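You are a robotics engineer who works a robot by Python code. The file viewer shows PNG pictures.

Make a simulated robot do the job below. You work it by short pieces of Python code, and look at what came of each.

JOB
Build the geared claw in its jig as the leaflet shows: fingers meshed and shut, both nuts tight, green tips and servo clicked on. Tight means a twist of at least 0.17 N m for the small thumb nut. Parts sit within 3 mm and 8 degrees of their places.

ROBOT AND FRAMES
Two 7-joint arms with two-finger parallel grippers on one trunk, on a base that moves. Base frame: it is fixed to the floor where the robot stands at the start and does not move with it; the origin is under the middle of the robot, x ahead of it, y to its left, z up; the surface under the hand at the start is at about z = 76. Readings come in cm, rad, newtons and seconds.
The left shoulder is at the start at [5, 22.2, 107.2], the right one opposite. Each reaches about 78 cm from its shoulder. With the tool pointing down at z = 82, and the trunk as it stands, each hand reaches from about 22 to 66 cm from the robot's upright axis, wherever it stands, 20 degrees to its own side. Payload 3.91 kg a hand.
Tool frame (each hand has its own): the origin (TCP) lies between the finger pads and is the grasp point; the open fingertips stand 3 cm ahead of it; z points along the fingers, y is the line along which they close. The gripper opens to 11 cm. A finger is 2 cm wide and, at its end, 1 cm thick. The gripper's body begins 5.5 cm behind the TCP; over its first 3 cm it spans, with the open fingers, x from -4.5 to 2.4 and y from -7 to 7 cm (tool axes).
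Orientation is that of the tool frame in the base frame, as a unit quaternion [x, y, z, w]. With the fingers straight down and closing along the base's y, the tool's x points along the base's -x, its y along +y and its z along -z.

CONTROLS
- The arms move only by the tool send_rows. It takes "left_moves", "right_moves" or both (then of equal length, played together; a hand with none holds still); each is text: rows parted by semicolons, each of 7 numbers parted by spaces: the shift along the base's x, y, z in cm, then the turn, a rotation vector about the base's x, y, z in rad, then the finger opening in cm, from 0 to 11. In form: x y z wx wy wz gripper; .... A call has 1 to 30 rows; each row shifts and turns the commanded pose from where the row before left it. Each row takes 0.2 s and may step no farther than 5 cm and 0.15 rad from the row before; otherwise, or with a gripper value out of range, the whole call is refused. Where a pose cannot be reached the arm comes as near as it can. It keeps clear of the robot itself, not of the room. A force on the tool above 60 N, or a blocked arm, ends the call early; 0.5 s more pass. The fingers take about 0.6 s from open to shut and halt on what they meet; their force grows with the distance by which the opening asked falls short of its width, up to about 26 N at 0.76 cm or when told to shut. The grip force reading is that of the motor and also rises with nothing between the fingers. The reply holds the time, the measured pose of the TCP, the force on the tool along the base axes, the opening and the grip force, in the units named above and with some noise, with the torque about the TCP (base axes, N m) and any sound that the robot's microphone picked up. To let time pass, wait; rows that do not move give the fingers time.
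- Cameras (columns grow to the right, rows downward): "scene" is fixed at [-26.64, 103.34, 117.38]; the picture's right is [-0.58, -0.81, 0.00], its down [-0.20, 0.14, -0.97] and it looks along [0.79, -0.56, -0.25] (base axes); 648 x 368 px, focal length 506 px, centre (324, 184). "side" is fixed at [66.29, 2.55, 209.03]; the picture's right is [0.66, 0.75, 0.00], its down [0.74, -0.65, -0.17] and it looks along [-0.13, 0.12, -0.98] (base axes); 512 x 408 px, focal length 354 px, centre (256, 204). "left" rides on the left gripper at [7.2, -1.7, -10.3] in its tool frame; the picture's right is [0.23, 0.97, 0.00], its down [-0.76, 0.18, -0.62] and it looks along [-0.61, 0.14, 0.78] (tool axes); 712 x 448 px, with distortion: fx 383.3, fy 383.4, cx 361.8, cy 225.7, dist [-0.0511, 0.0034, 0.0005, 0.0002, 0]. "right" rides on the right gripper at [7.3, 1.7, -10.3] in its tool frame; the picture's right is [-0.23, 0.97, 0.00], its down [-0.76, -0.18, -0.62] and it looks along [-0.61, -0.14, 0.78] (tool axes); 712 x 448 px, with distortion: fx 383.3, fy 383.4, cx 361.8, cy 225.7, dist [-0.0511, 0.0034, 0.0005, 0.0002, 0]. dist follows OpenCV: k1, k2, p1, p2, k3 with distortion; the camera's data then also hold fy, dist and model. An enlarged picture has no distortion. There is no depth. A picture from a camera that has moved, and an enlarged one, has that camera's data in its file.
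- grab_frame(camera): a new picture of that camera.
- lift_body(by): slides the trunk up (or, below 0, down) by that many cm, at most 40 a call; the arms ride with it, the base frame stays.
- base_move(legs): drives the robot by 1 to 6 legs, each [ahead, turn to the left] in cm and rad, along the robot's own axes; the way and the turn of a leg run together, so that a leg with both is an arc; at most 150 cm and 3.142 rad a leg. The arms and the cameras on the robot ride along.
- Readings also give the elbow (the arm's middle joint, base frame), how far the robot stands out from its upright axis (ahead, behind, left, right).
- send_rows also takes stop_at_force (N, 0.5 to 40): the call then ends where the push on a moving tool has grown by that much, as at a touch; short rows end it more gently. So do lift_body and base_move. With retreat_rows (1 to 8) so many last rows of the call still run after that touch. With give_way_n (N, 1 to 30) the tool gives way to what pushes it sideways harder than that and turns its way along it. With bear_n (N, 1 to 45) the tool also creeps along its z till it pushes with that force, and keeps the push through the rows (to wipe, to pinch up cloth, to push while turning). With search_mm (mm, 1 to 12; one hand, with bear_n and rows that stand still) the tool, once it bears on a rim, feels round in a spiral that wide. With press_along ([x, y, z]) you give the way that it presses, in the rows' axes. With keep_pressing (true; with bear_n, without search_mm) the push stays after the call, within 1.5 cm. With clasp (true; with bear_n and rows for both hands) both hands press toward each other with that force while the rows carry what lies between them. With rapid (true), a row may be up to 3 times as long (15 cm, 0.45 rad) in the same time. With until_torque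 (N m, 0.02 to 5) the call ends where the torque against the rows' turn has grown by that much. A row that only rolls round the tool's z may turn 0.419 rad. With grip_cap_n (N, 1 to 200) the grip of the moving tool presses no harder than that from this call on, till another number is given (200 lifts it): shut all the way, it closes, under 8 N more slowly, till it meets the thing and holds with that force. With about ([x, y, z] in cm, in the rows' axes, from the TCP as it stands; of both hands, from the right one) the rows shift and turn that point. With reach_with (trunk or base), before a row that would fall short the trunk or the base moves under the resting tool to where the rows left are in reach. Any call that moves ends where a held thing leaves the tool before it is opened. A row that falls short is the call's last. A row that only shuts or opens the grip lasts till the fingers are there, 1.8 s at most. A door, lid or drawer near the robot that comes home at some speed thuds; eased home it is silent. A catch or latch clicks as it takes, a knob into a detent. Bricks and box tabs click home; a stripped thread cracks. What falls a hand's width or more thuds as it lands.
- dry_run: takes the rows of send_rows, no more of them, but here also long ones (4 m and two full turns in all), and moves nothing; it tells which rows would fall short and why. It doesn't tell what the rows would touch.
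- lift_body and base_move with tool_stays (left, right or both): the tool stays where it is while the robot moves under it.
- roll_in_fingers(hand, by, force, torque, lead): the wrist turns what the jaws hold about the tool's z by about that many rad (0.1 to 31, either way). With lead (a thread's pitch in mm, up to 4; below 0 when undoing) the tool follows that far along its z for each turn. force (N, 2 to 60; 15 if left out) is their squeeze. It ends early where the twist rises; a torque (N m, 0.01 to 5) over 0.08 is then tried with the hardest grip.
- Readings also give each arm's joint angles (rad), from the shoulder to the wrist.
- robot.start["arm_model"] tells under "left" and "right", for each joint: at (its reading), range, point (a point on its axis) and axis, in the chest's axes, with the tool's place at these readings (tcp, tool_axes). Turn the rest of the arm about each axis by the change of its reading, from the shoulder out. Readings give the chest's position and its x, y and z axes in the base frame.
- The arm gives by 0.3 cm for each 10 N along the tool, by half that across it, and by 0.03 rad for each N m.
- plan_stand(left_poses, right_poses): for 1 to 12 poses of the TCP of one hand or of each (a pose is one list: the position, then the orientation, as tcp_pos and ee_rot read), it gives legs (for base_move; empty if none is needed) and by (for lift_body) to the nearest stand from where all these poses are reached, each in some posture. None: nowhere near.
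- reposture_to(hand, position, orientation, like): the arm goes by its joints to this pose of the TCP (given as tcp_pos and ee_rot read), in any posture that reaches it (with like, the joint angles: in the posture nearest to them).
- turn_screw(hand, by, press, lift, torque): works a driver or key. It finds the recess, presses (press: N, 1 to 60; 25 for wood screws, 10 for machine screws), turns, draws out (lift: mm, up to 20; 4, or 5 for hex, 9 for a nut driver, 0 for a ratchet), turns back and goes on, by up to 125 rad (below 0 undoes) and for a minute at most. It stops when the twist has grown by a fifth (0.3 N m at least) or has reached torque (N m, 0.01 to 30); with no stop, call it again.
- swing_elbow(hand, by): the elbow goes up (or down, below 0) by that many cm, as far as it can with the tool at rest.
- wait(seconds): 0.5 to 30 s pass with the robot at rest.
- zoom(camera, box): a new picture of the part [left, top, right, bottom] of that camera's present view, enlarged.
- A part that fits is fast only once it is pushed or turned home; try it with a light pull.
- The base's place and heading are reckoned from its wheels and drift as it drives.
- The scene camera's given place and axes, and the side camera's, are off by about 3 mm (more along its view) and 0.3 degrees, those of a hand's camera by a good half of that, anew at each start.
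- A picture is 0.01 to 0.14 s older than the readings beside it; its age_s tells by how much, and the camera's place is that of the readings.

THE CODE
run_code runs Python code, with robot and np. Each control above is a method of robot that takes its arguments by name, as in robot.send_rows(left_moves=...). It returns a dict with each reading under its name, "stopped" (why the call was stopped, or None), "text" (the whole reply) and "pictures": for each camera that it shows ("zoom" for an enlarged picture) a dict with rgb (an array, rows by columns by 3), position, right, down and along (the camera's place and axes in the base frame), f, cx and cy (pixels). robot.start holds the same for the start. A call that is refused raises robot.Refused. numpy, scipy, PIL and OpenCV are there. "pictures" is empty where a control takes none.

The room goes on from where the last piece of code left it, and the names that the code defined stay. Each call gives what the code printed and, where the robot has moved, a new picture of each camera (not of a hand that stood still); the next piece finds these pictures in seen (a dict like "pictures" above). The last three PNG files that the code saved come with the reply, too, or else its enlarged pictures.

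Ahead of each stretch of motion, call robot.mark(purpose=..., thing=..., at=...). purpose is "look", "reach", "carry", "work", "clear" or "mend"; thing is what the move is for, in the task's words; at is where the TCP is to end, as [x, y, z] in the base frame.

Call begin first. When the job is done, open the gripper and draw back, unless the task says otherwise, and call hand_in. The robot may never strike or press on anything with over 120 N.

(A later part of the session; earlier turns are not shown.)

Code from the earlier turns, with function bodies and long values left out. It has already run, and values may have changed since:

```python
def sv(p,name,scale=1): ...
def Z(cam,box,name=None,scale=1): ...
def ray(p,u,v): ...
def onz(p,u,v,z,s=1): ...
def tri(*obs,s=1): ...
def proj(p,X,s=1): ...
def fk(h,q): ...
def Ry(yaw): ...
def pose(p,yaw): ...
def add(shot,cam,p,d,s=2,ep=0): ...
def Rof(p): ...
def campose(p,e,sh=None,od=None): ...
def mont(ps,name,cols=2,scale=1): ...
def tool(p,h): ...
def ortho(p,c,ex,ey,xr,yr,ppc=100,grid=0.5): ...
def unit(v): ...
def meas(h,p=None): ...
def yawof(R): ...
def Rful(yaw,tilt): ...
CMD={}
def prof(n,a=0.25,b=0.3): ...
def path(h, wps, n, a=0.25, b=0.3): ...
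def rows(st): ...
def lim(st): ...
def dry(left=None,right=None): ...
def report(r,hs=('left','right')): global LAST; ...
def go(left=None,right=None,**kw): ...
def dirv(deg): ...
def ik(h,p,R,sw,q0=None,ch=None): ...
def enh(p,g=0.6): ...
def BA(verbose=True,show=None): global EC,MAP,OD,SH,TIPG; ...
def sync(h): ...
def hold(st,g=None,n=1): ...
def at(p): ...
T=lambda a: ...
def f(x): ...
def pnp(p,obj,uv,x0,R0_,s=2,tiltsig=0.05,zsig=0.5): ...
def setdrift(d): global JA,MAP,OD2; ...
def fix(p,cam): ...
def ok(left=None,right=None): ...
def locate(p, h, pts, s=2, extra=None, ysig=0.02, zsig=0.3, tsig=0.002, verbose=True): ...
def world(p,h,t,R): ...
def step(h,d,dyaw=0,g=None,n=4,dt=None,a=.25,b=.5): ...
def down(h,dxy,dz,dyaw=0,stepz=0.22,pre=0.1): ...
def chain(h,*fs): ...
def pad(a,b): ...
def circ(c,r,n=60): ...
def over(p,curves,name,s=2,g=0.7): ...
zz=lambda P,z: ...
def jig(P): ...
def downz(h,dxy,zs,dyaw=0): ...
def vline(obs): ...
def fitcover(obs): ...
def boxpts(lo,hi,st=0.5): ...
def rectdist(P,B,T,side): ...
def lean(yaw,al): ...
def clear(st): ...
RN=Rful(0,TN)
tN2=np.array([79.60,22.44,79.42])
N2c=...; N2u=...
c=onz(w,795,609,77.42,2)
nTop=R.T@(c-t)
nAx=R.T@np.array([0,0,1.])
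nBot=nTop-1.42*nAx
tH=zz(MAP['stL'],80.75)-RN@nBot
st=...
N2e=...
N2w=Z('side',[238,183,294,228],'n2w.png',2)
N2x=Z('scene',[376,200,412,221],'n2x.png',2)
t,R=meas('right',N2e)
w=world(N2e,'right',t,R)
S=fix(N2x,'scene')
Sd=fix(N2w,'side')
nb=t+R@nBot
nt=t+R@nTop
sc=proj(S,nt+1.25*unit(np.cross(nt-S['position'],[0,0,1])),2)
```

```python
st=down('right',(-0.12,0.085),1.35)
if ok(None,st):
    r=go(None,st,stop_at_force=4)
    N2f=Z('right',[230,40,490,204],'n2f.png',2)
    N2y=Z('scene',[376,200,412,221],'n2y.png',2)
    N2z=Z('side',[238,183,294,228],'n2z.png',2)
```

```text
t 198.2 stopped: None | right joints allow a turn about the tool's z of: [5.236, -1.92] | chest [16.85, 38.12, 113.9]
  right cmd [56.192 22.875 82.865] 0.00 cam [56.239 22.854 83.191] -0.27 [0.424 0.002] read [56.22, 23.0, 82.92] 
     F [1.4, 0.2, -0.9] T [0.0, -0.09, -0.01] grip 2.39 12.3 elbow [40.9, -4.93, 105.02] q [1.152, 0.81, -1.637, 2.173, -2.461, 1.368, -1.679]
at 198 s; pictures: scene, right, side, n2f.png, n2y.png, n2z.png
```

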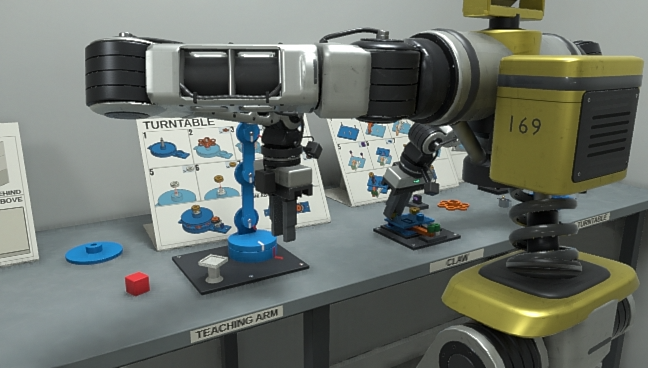

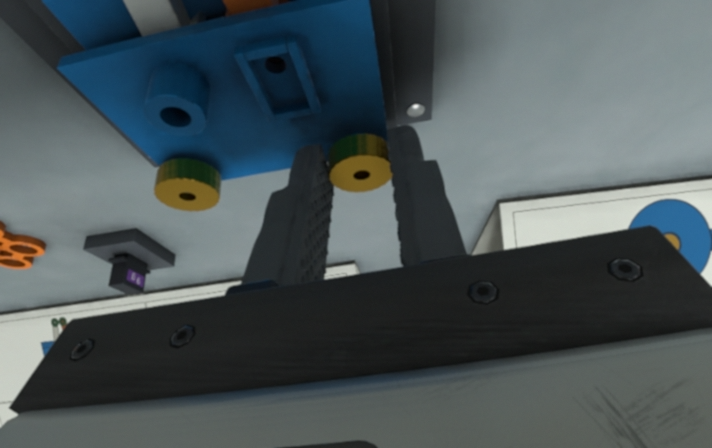

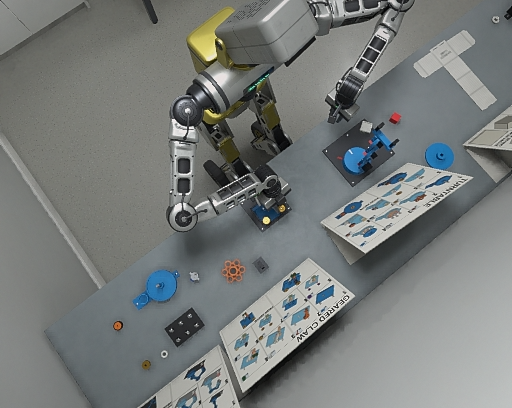

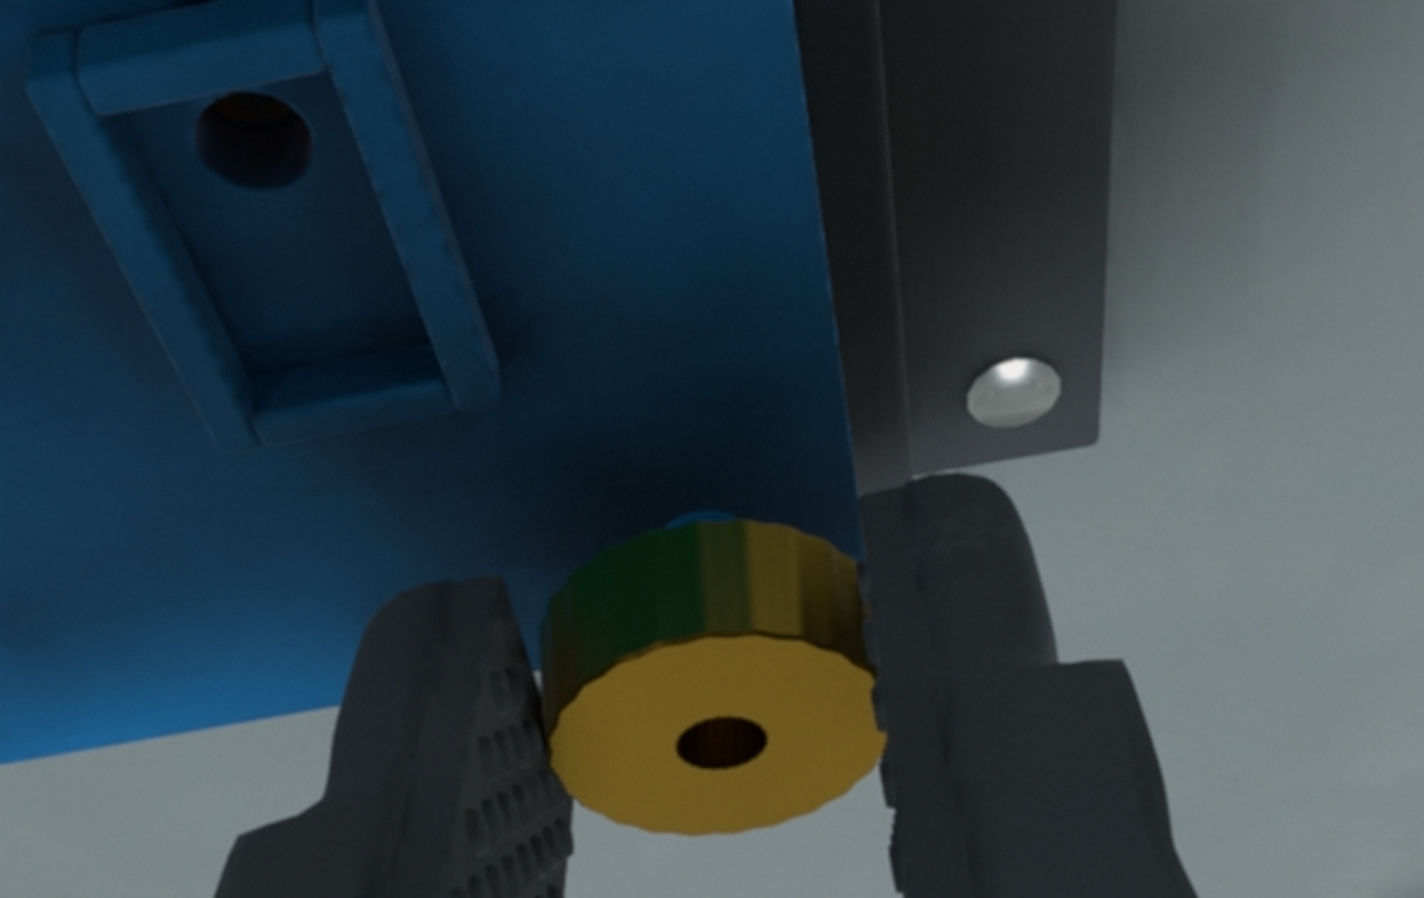

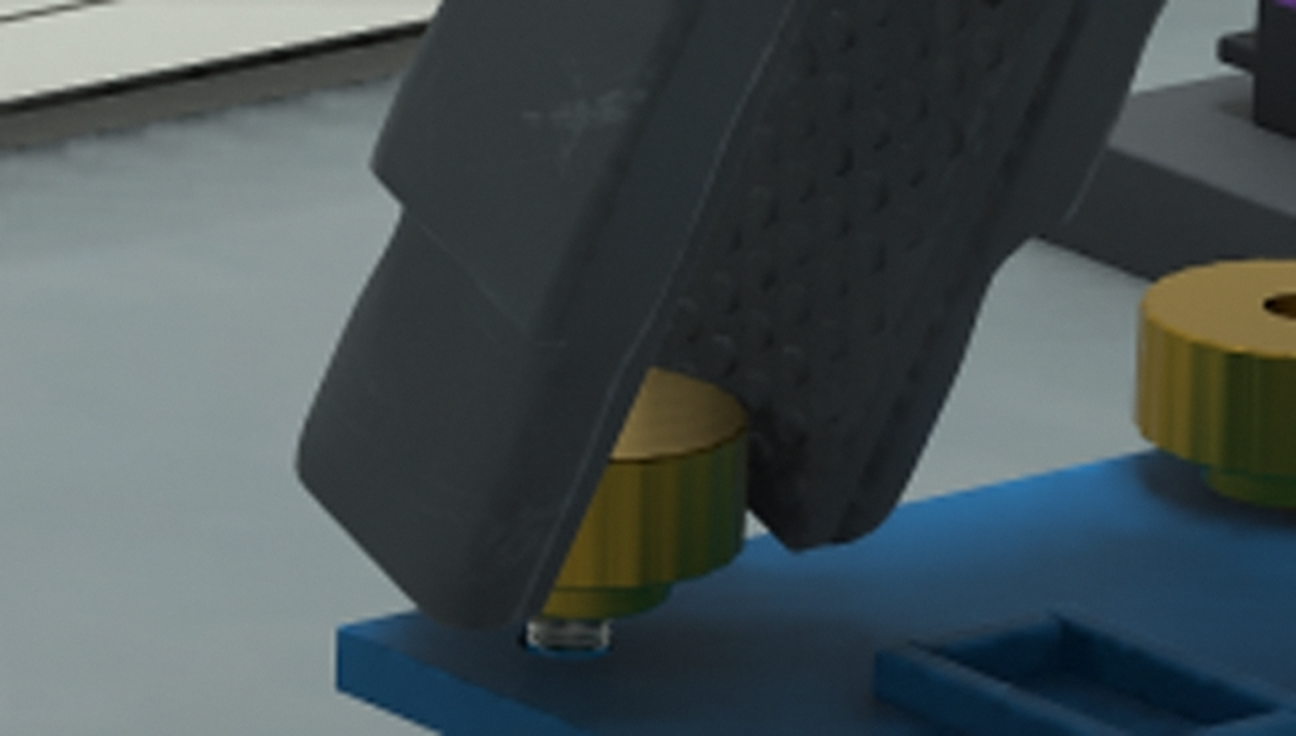

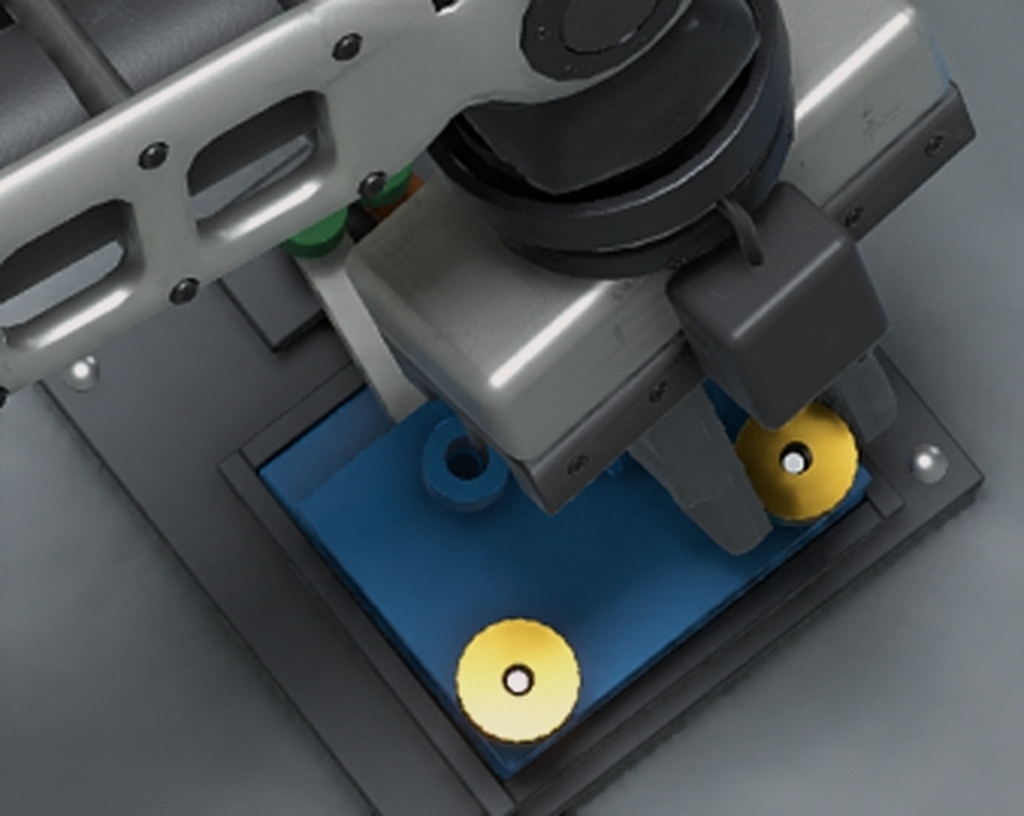

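```python
t,R=meas('right',N2f); nc=t+R@nTop; print(nc)
c=CMD['right']; tV=np.array([nc[0]-0.02,nc[1],83.33])
piv0=c['p']+RN@np.array([0,0,2.7]); piv1=tV-[0,0,2.7]
s=prof(6,0.3,0.4)
st=[c,dict(c,g=3.4)]
for k in s[1:]:
    tl=c['tilt']*(1-k); Rk=Rful(0,tl); pv=piv0+(piv1-piv0)*k
    st.append(dict(p=pv-Rk@np.array([0,0,2.7]),yaw=0.0,tilt=tl,g=3.4))
for x in st: print(x['p'],(x['p']+Rful(0,x['tilt'])@np.array([1,0,3]))[2])
if ok(None,st):
    robot.mark(purpose='reach',thing='second thumb nut',at=at(tV))
    r=go(None,st)
    N2g=Z('right',[230,40,490,204],'n2g.png',2)
    N2h=Z('scene',[372,194,426,225],'n2h.png',2)
```

```text
[57.624 22.864 81.148]
[56.192 22.875 82.865] 79.72350985511876
[56.192 22.875 82.865] 79.72350985511876
[56.315 22.874 82.928] 79.77457314241451
[56.604 22.872 83.057] 79.89529588731617
[56.919 22.869 83.171] 80.02956659265904
[57.238 22.867 83.26 ] 80.1679455640612
[57.502 22.865 83.314] 80.2843929125369
[57.604 22.864 83.33 ] 80.33
t 200.3 stopped: None | right joints allow a turn about the tool's z of: [5.236, -1.047] | chest [16.84, 38.12, 113.9]
  right cmd [57.604 22.864 83.33 ] 0.00 cam [57.618 22.98  83.52 ] -0.12 [0.008 0.004] read [57.71, 22.97, 83.4] 
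     F [-0.1, -0.5, -0.2] T [0.02, -0.02, 0.0] grip 3.39 0.0 elbow [43.78, -2.15, 106.08] q [1.237, 0.7, -1.543, 1.848, -1.873, 1.454, -1.998]
at 200 s; pictures: scene, right, side, n2g.png, n2h.png
```

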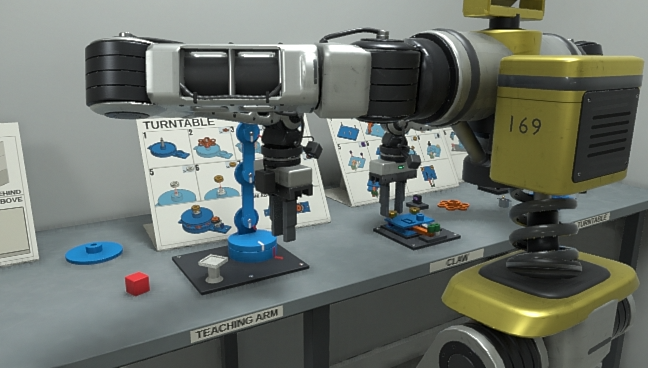

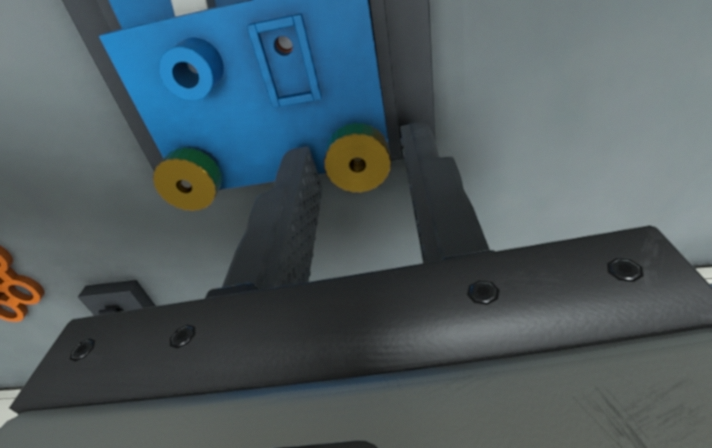

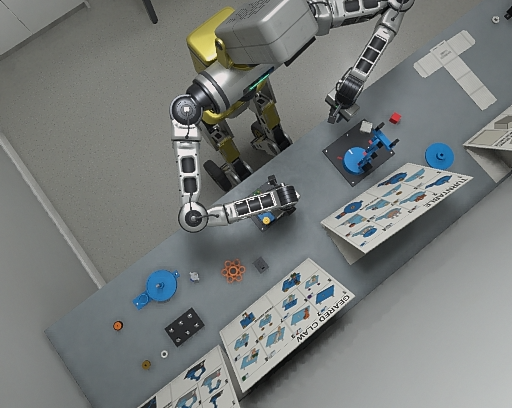

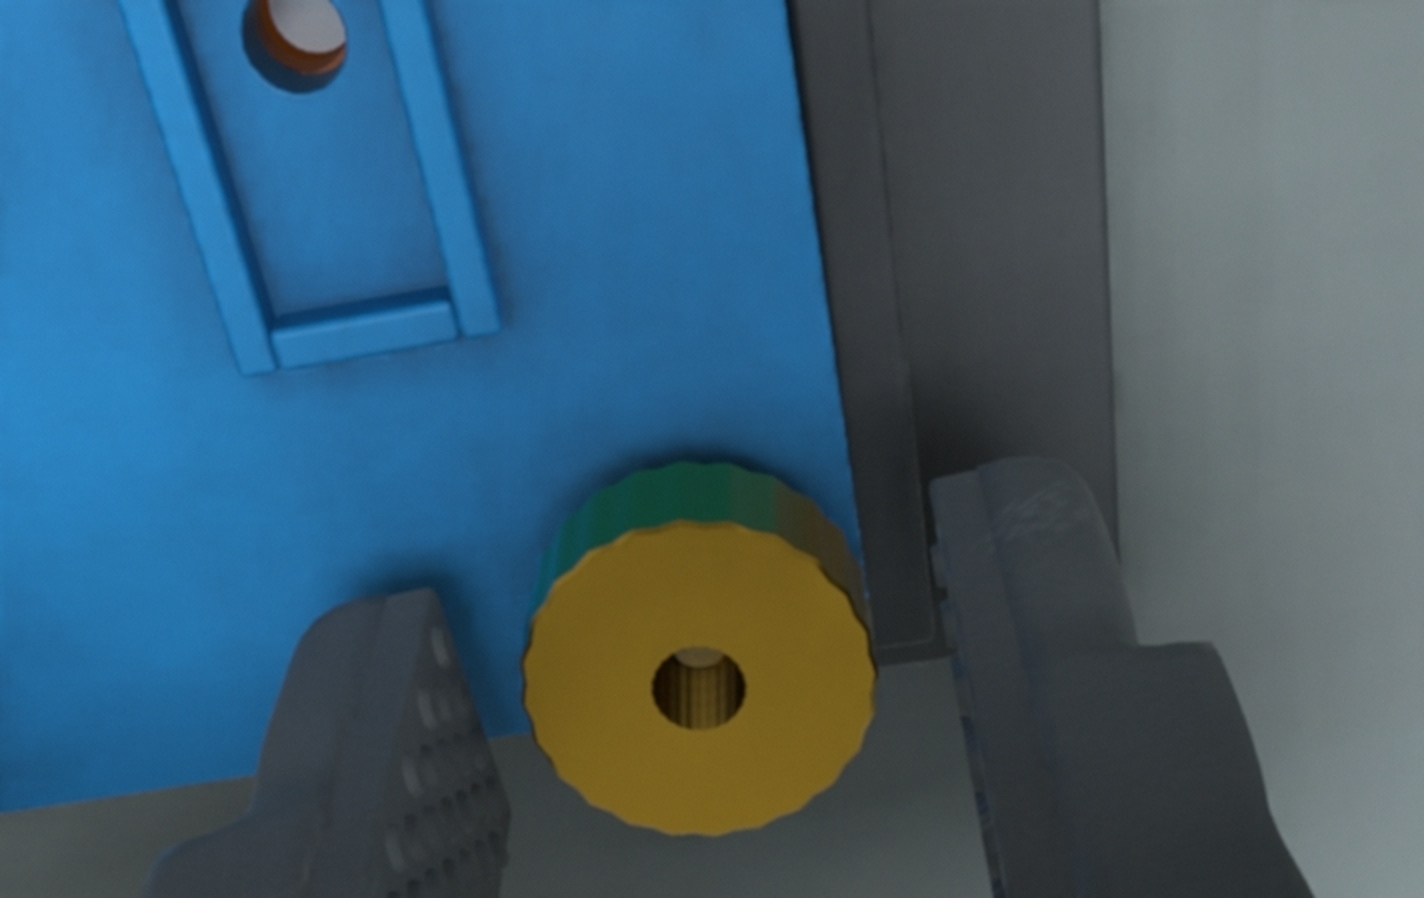

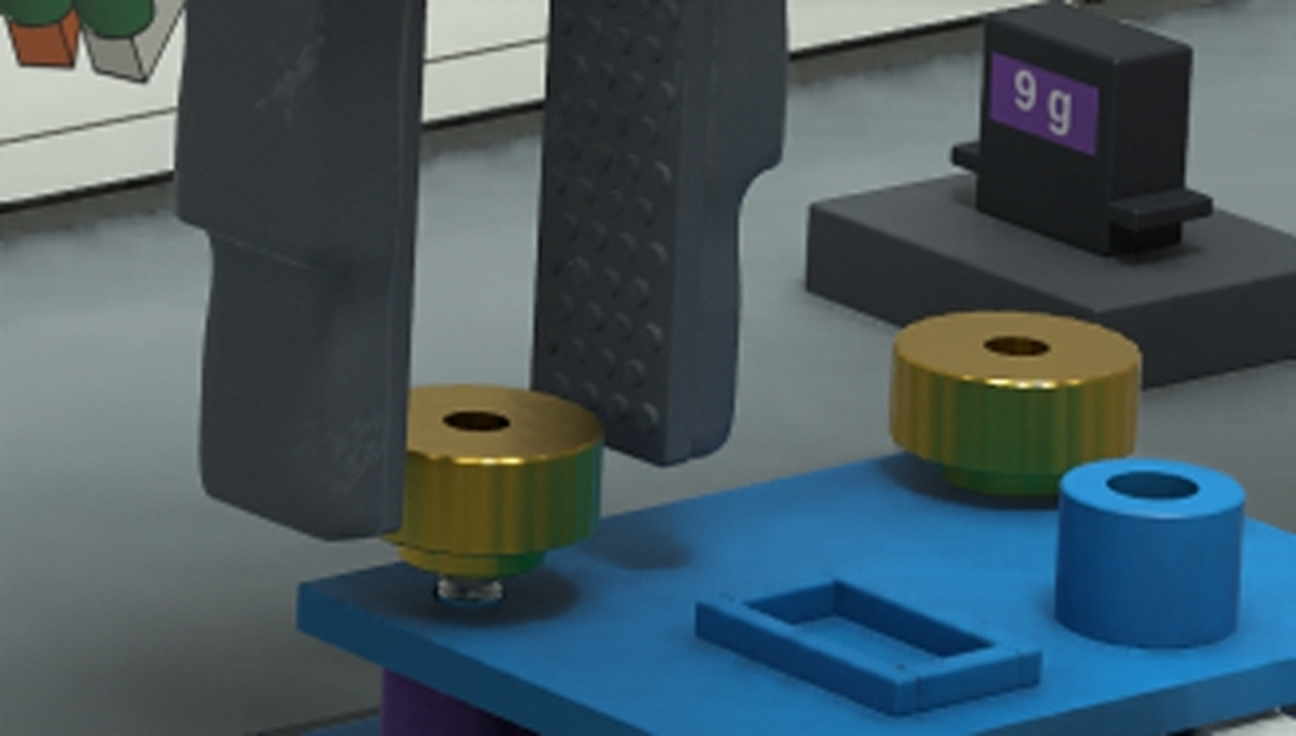

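```python
t,R=meas('right',N2g); w=world(N2g,'right',t,R); S=fix(N2h,'scene')
X,e=tri((w,699,687),(S,476,421),s=2); print(X,e,R.T@(X-t))
# by size
for z in [80.8,80.9,81.0,81.1,81.2]:
    a=onz(w,524,685,z,2); b=onz(w,876,680,z,2); cc=onz(w,699,687,z,2); print(z,np.linalg.norm(a-b),R.T@(cc-t))
for q,uv in [((1,-1.7,3),(665,466)),((1,1.7,3),(400,531))]:
    print(q,proj(S,t+R@np.array(q),2),uv)
print(proj(S,X,2))
print(locate(N2g,'right',{'po2':(499,331),'po3':(243,376),'ksh':(296,38)}))
```

```text
[57.548 22.919 81.031] [0.036201933371665926, 0.036201933371642216] [ 0.09  -0.072  2.489]
80.8 2.53143298375103 [-0.069 -0.084  2.721]
80.9 2.5119824324163598 [-0.014 -0.07   2.62 ]
81.0 2.4925318810816948 [ 0.04  -0.056  2.52 ]
81.1 2.473081329747023 [ 0.095 -0.042  2.42 ]
81.2 2.4536307784123514 [ 0.15  -0.028  2.319]
(1, -1.7, 3) [[652.884 463.827]] (665, 466)
(1, 1.7, 3) [[402.165 523.843]] (400, 531)
[[472.594 419.613]]
locate: off [ 0.153 -0.175 -0.366] [ 0.019  0.001 -0.324] res [-1.2  1.7  2.  -0.9 -0.8 -0.8 -1.2  0.2  0.  -0.3]
(array([57.771, 22.805, 83.154]), array([[-1.   ,  0.008,  0.008],
       [ 0.008,  1.   ,  0.005],
       [-0.008,  0.005, -1.   ]]), array([ 0.153, -0.175, -0.366,  0.   ,  0.   , -0.006]))
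at 200 s; pictures: none, as the robot has not moved
```

```python
c=CMD['right']; s1=dict(c,p=c['p']+[-0.04,-0.07,-0.08])
robot.mark(purpose='work',thing='second thumb nut',at=at(s1['p']-[0,0,0.45]))
r=go(None,[c,s1,dict(s1,g=0)],grip_cap_n=14)
rw='; '.join(['0 0 0 0 0 -0.15 0']+['0 0 0 0 0 -0.28 0']*10+['0 0 0 0 0 -0.1 0'])
print(robot.dry_run(right_moves=rw)['text'])
r=robot.send_rows(right_moves=rw,bear_n=4,until_torque=0.15)
print(r['text'])
CMD['right']['yaw']-=3.05; sync('right'); print(CMD['right'])
N2i=Z('right',[230,40,490,204],'n2i.png',2)
N2j=Z('scene',[372,194,426,225],'n2j.png',2)
```

```text
t 201.3 stopped: None | right joints allow a turn about the tool's z of: [5.236, -1.047] | chest [16.84, 38.12, 113.89]
  right cmd [57.564 22.794 83.25 ] 0.00 cam [57.578 22.853 83.41 ] -0.16 [ 0.002 -0.003] read [57.6, 22.98, 83.42] 
     F [1.0, 0.0, -0.5] T [-0.01, 0.04, -0.01] grip 2.38 12.5 elbow [44.06, -2.11, 106.28] q [1.237, 0.698, -1.546, 1.845, -1.874, 1.459, -1.997]
every row is in reach
time_s: 204.1
left_tcp_pos: [46.23, 59.81, 89.04]
left_ee_rot: [0.72, -0.694, 0.0, 0.002]
left_force: [0.4, 0.4, -0.3]
left_torque: [0.03, 0.0, -0.06]
left_grip_width: 2.61
left_finger_force: 0.0
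left_joint angles: [1.634, 1.152, -1.906, 2.412, -1.761, 1.367, -0.236]
left_elbow: [36.79, 86.64, 114.52]
right_tcp_pos: [57.61, 23.05, 83.24]
right_ee_rot: [0.999, 0.043, -0.001, 0.0]
right_force: [0.5, 0.1, 2.6]
right_torque: [-0.01, 0.02, 0.01]
right_grip_width: 2.38
right_finger_force: 12.3
right_joint angles: [0.979, 0.656, -1.222, 1.834, -2.021, 1.653, 0.97]
right_elbow: [42.03, -1.25, 100.72]
right joints allow a turn about the tool's z of: [2.269, -4.014]
trunk travel left (down, up): [-38.2, 10.1]
robot x, y, heading: [17.03, 38.62, -0.02]
stands out: [51.2, 29.3, 54.8, 45.6]
chest position: [16.83, 38.13, 113.89]
chest axes: [[0.9998, -0.0207, 0.0002], [0.0207, 0.9998, -0.0001], [-0.0002, 0.0001, 1.0]]
{'p': array([57.804, 22.832, 83.304]), 'yaw': np.float64(-3.0559008883548295), 'tilt': array([-0.   ,  0.005]), 'g': 0}
at 204 s; pictures: scene, right, side, n2i.png, n2j.png
```

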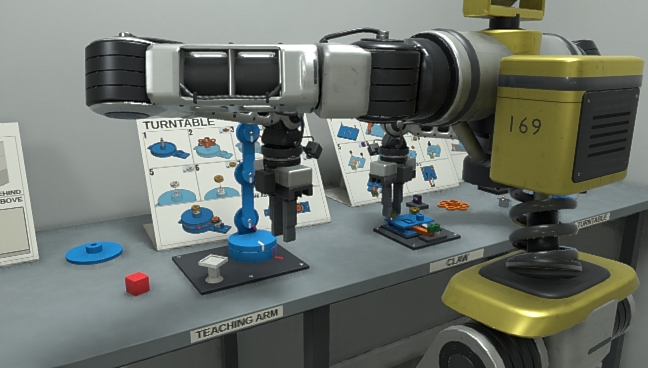

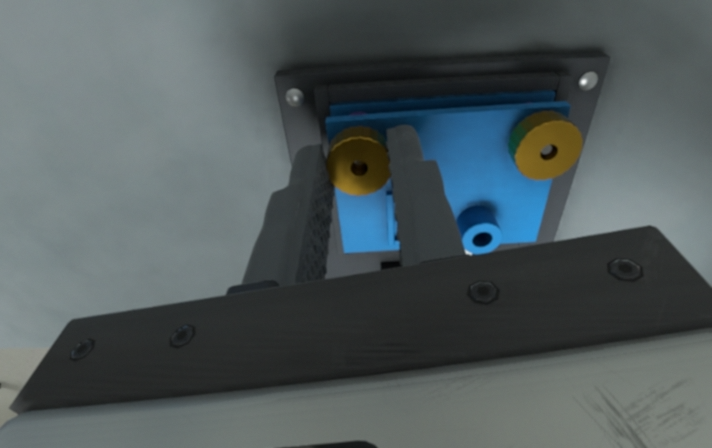

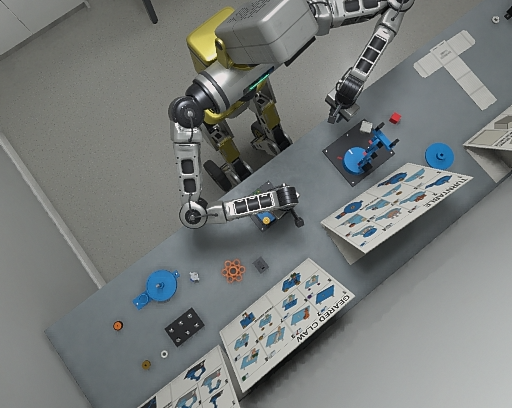

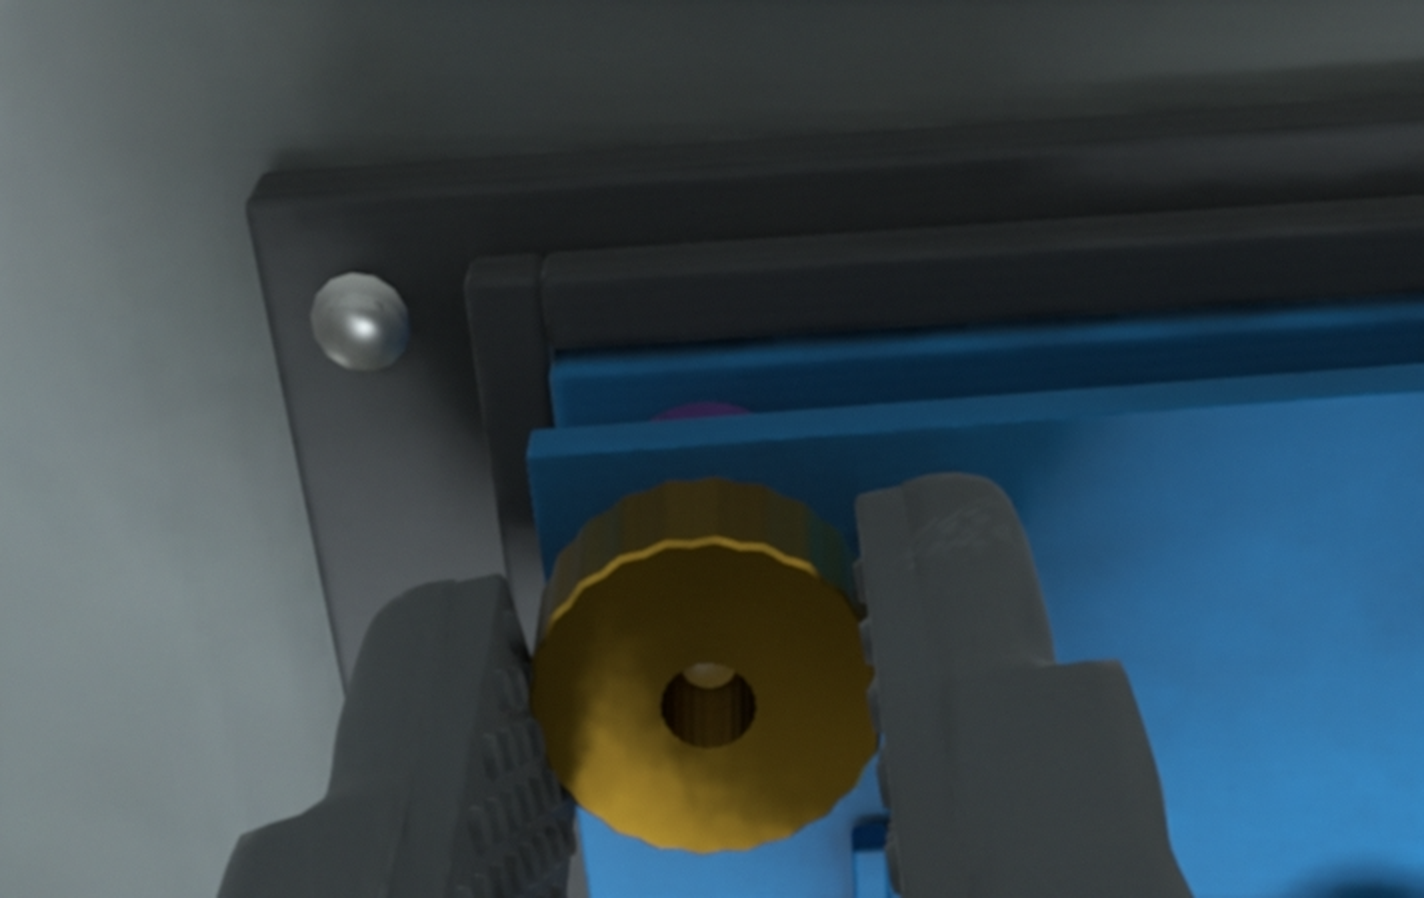

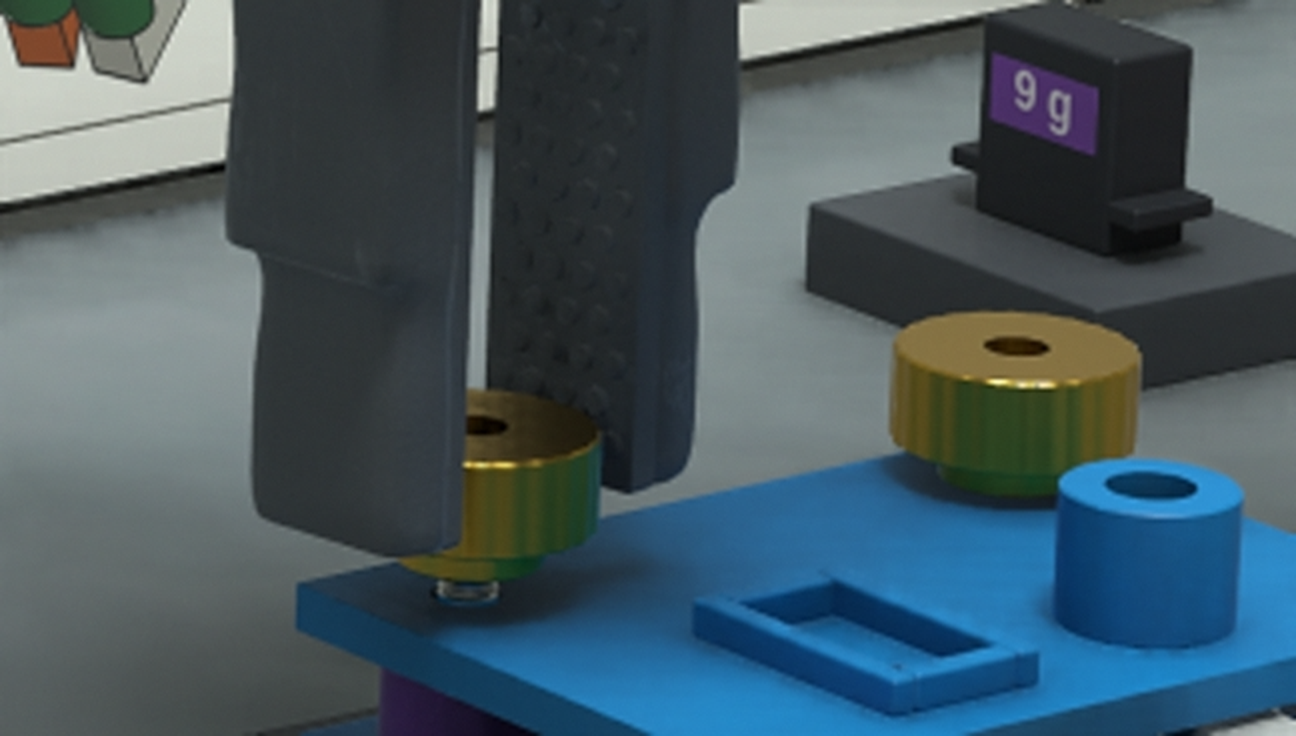

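```python
r=robot.send_rows(right_moves='0 0 0 0 0 0 2.1',grip_cap_n=200)
r=robot.roll_in_fingers(hand='right',by=31,force=15,torque=0.25,lead=1.0)
print(r['text']); RR2=r
q7=r['right_joint angles'][6]
CMD['right']['g']=r['right_grip_width']; CMD['right']['yaw']=-3.056-(q7-0.97); sync('right'); print(CMD['right'])
N2k=Z('right',[230,40,490,204],'n2k.png',2)
N2l=Z('scene',[372,194,426,225],'n2l.png',2)
N2m=Z('scene',[360,185,468,246],'n2m.png',2)
```

```text
time_s: 260.1
left_tcp_pos: [46.24, 59.81, 89.04]
left_ee_rot: [0.72, -0.694, 0.0, 0.002]
left_force: [-0.1, -0.4, -0.5]
left_mean force: [-0.04, 0.08, 0.06]
left_torque: [0.02, 0.03, 0.01]
left_grip_width: 2.61
left_finger_force: 0.0
left_joint angles: [1.634, 1.152, -1.906, 2.412, -1.761, 1.367, -0.236]
left_elbow: [36.79, 86.64, 114.52]
right_tcp_pos: [57.67, 22.92, 82.66]
right_ee_rot: [0.956, -0.294, -0.005, -0.002]
right_force: [-0.6, -0.2, -0.1]
right_mean force: [-0.14, -0.21, -0.1]
right_torque: [-0.01, -0.01, -0.02]
right_grip_width: 3.74
right_finger_force: 0.1
right_joint angles: [0.904, 0.639, -1.136, 1.827, -2.063, 1.689, 1.618]
right_elbow: [41.36, -0.96, 99.03]
trunk travel left (down, up): [-38.2, 10.1]
robot x, y, heading: [17.03, 38.62, -0.02]
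stands out: [48.8, 29.3, 54.8, 45.4]
chest position: [16.84, 38.12, 113.89]
chest axes: [[0.9998, -0.0207, 0.0], [0.0207, 0.9998, 0.0], [0.0, 0.0, 1.0]]
fingers rolled: 22.55
strokes: 10
stopped: the twist at the wrist rose to the torque asked for
{'p': array([57.685, 22.825, 82.942]), 'yaw': np.float64(-3.73864077144122), 'tilt': array([0.008, 0.009]), 'g': 3.74}
at 260 s; pictures: scene, right, side, n2k.png, n2l.png, n2m.png
```

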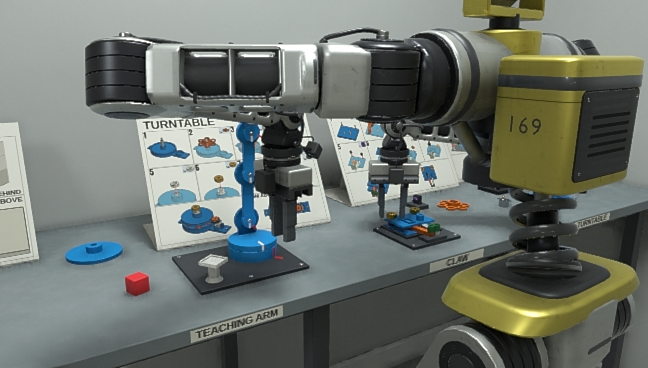

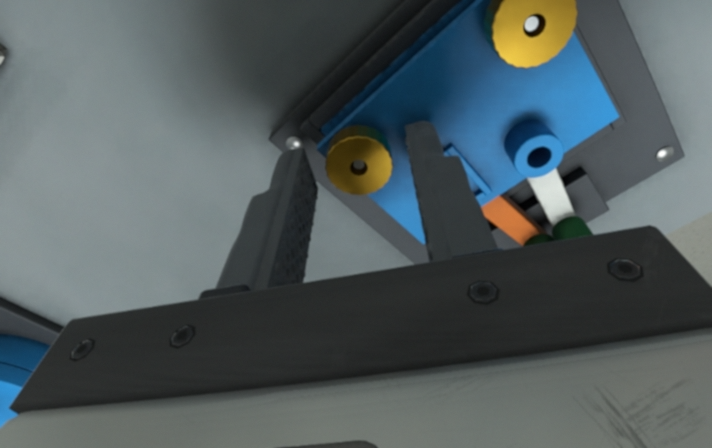

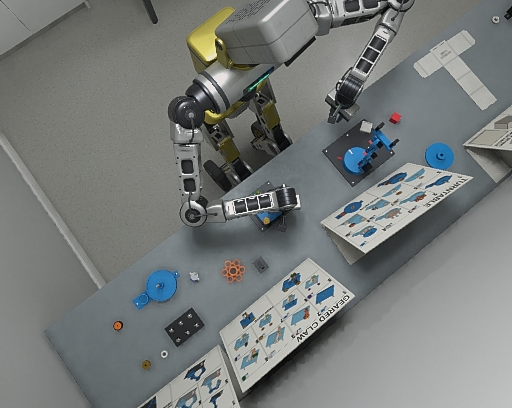

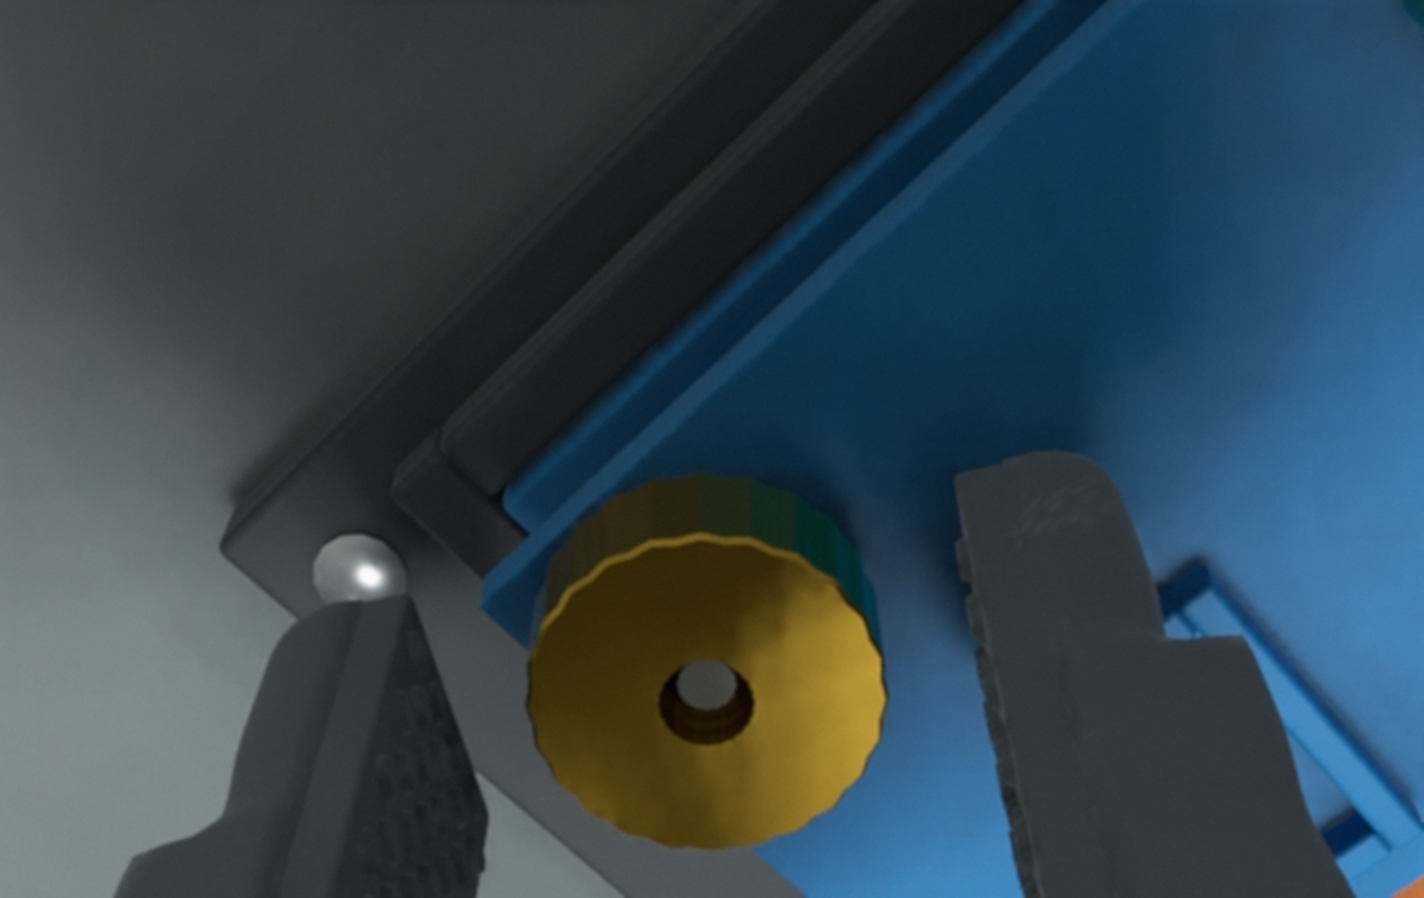

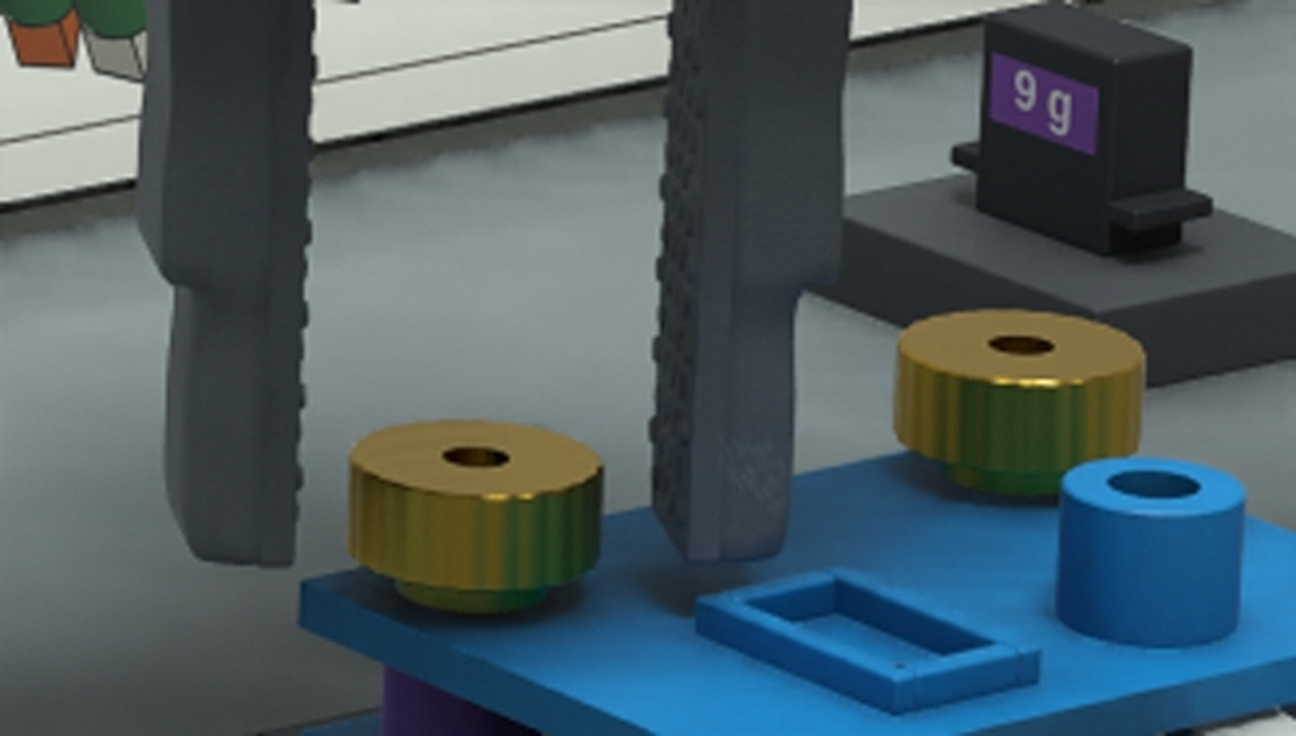

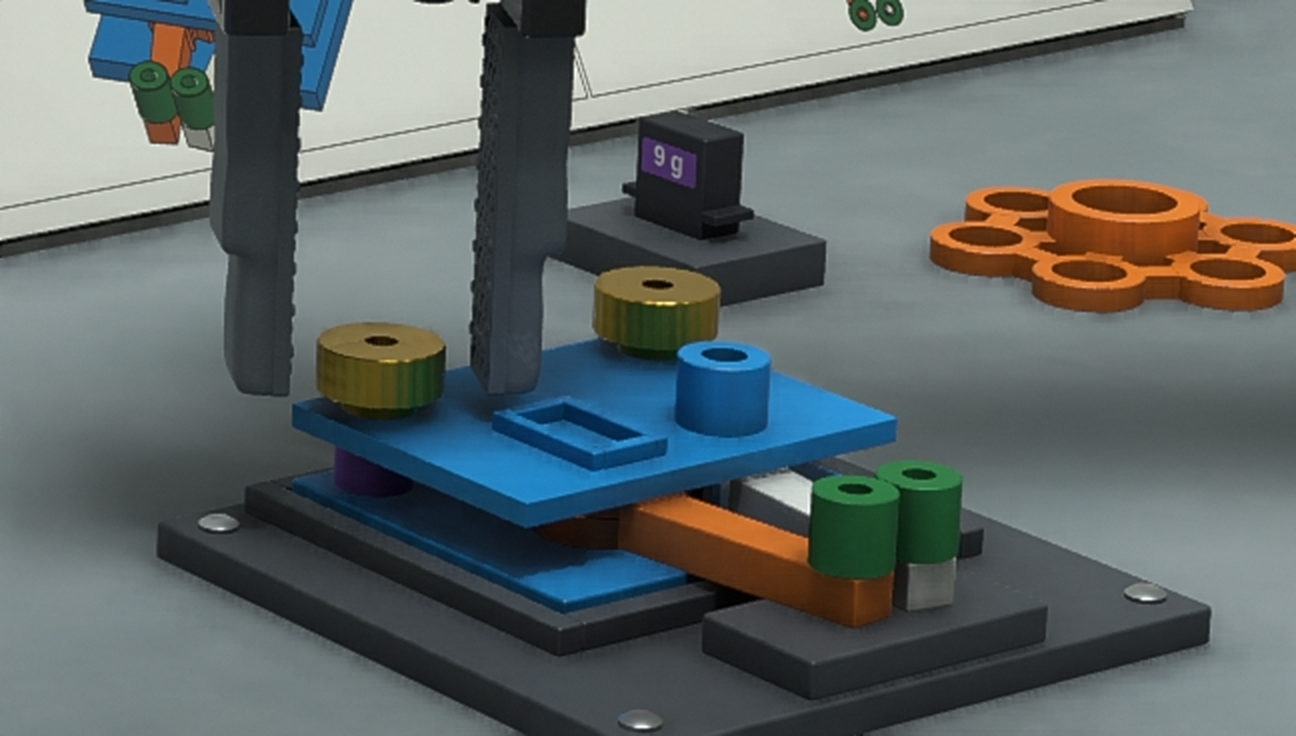

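```python
G1=Z('side',[238,170,294,215],'g1.png',2)
G2=Z('scene',[414,215,450,236],'g2.png',2)
SV1=Z('side',[246,252,278,278],'sv1.png',2)
```

```text
at 260 s; pictures: g1.png, g2.png, sv1.png
```

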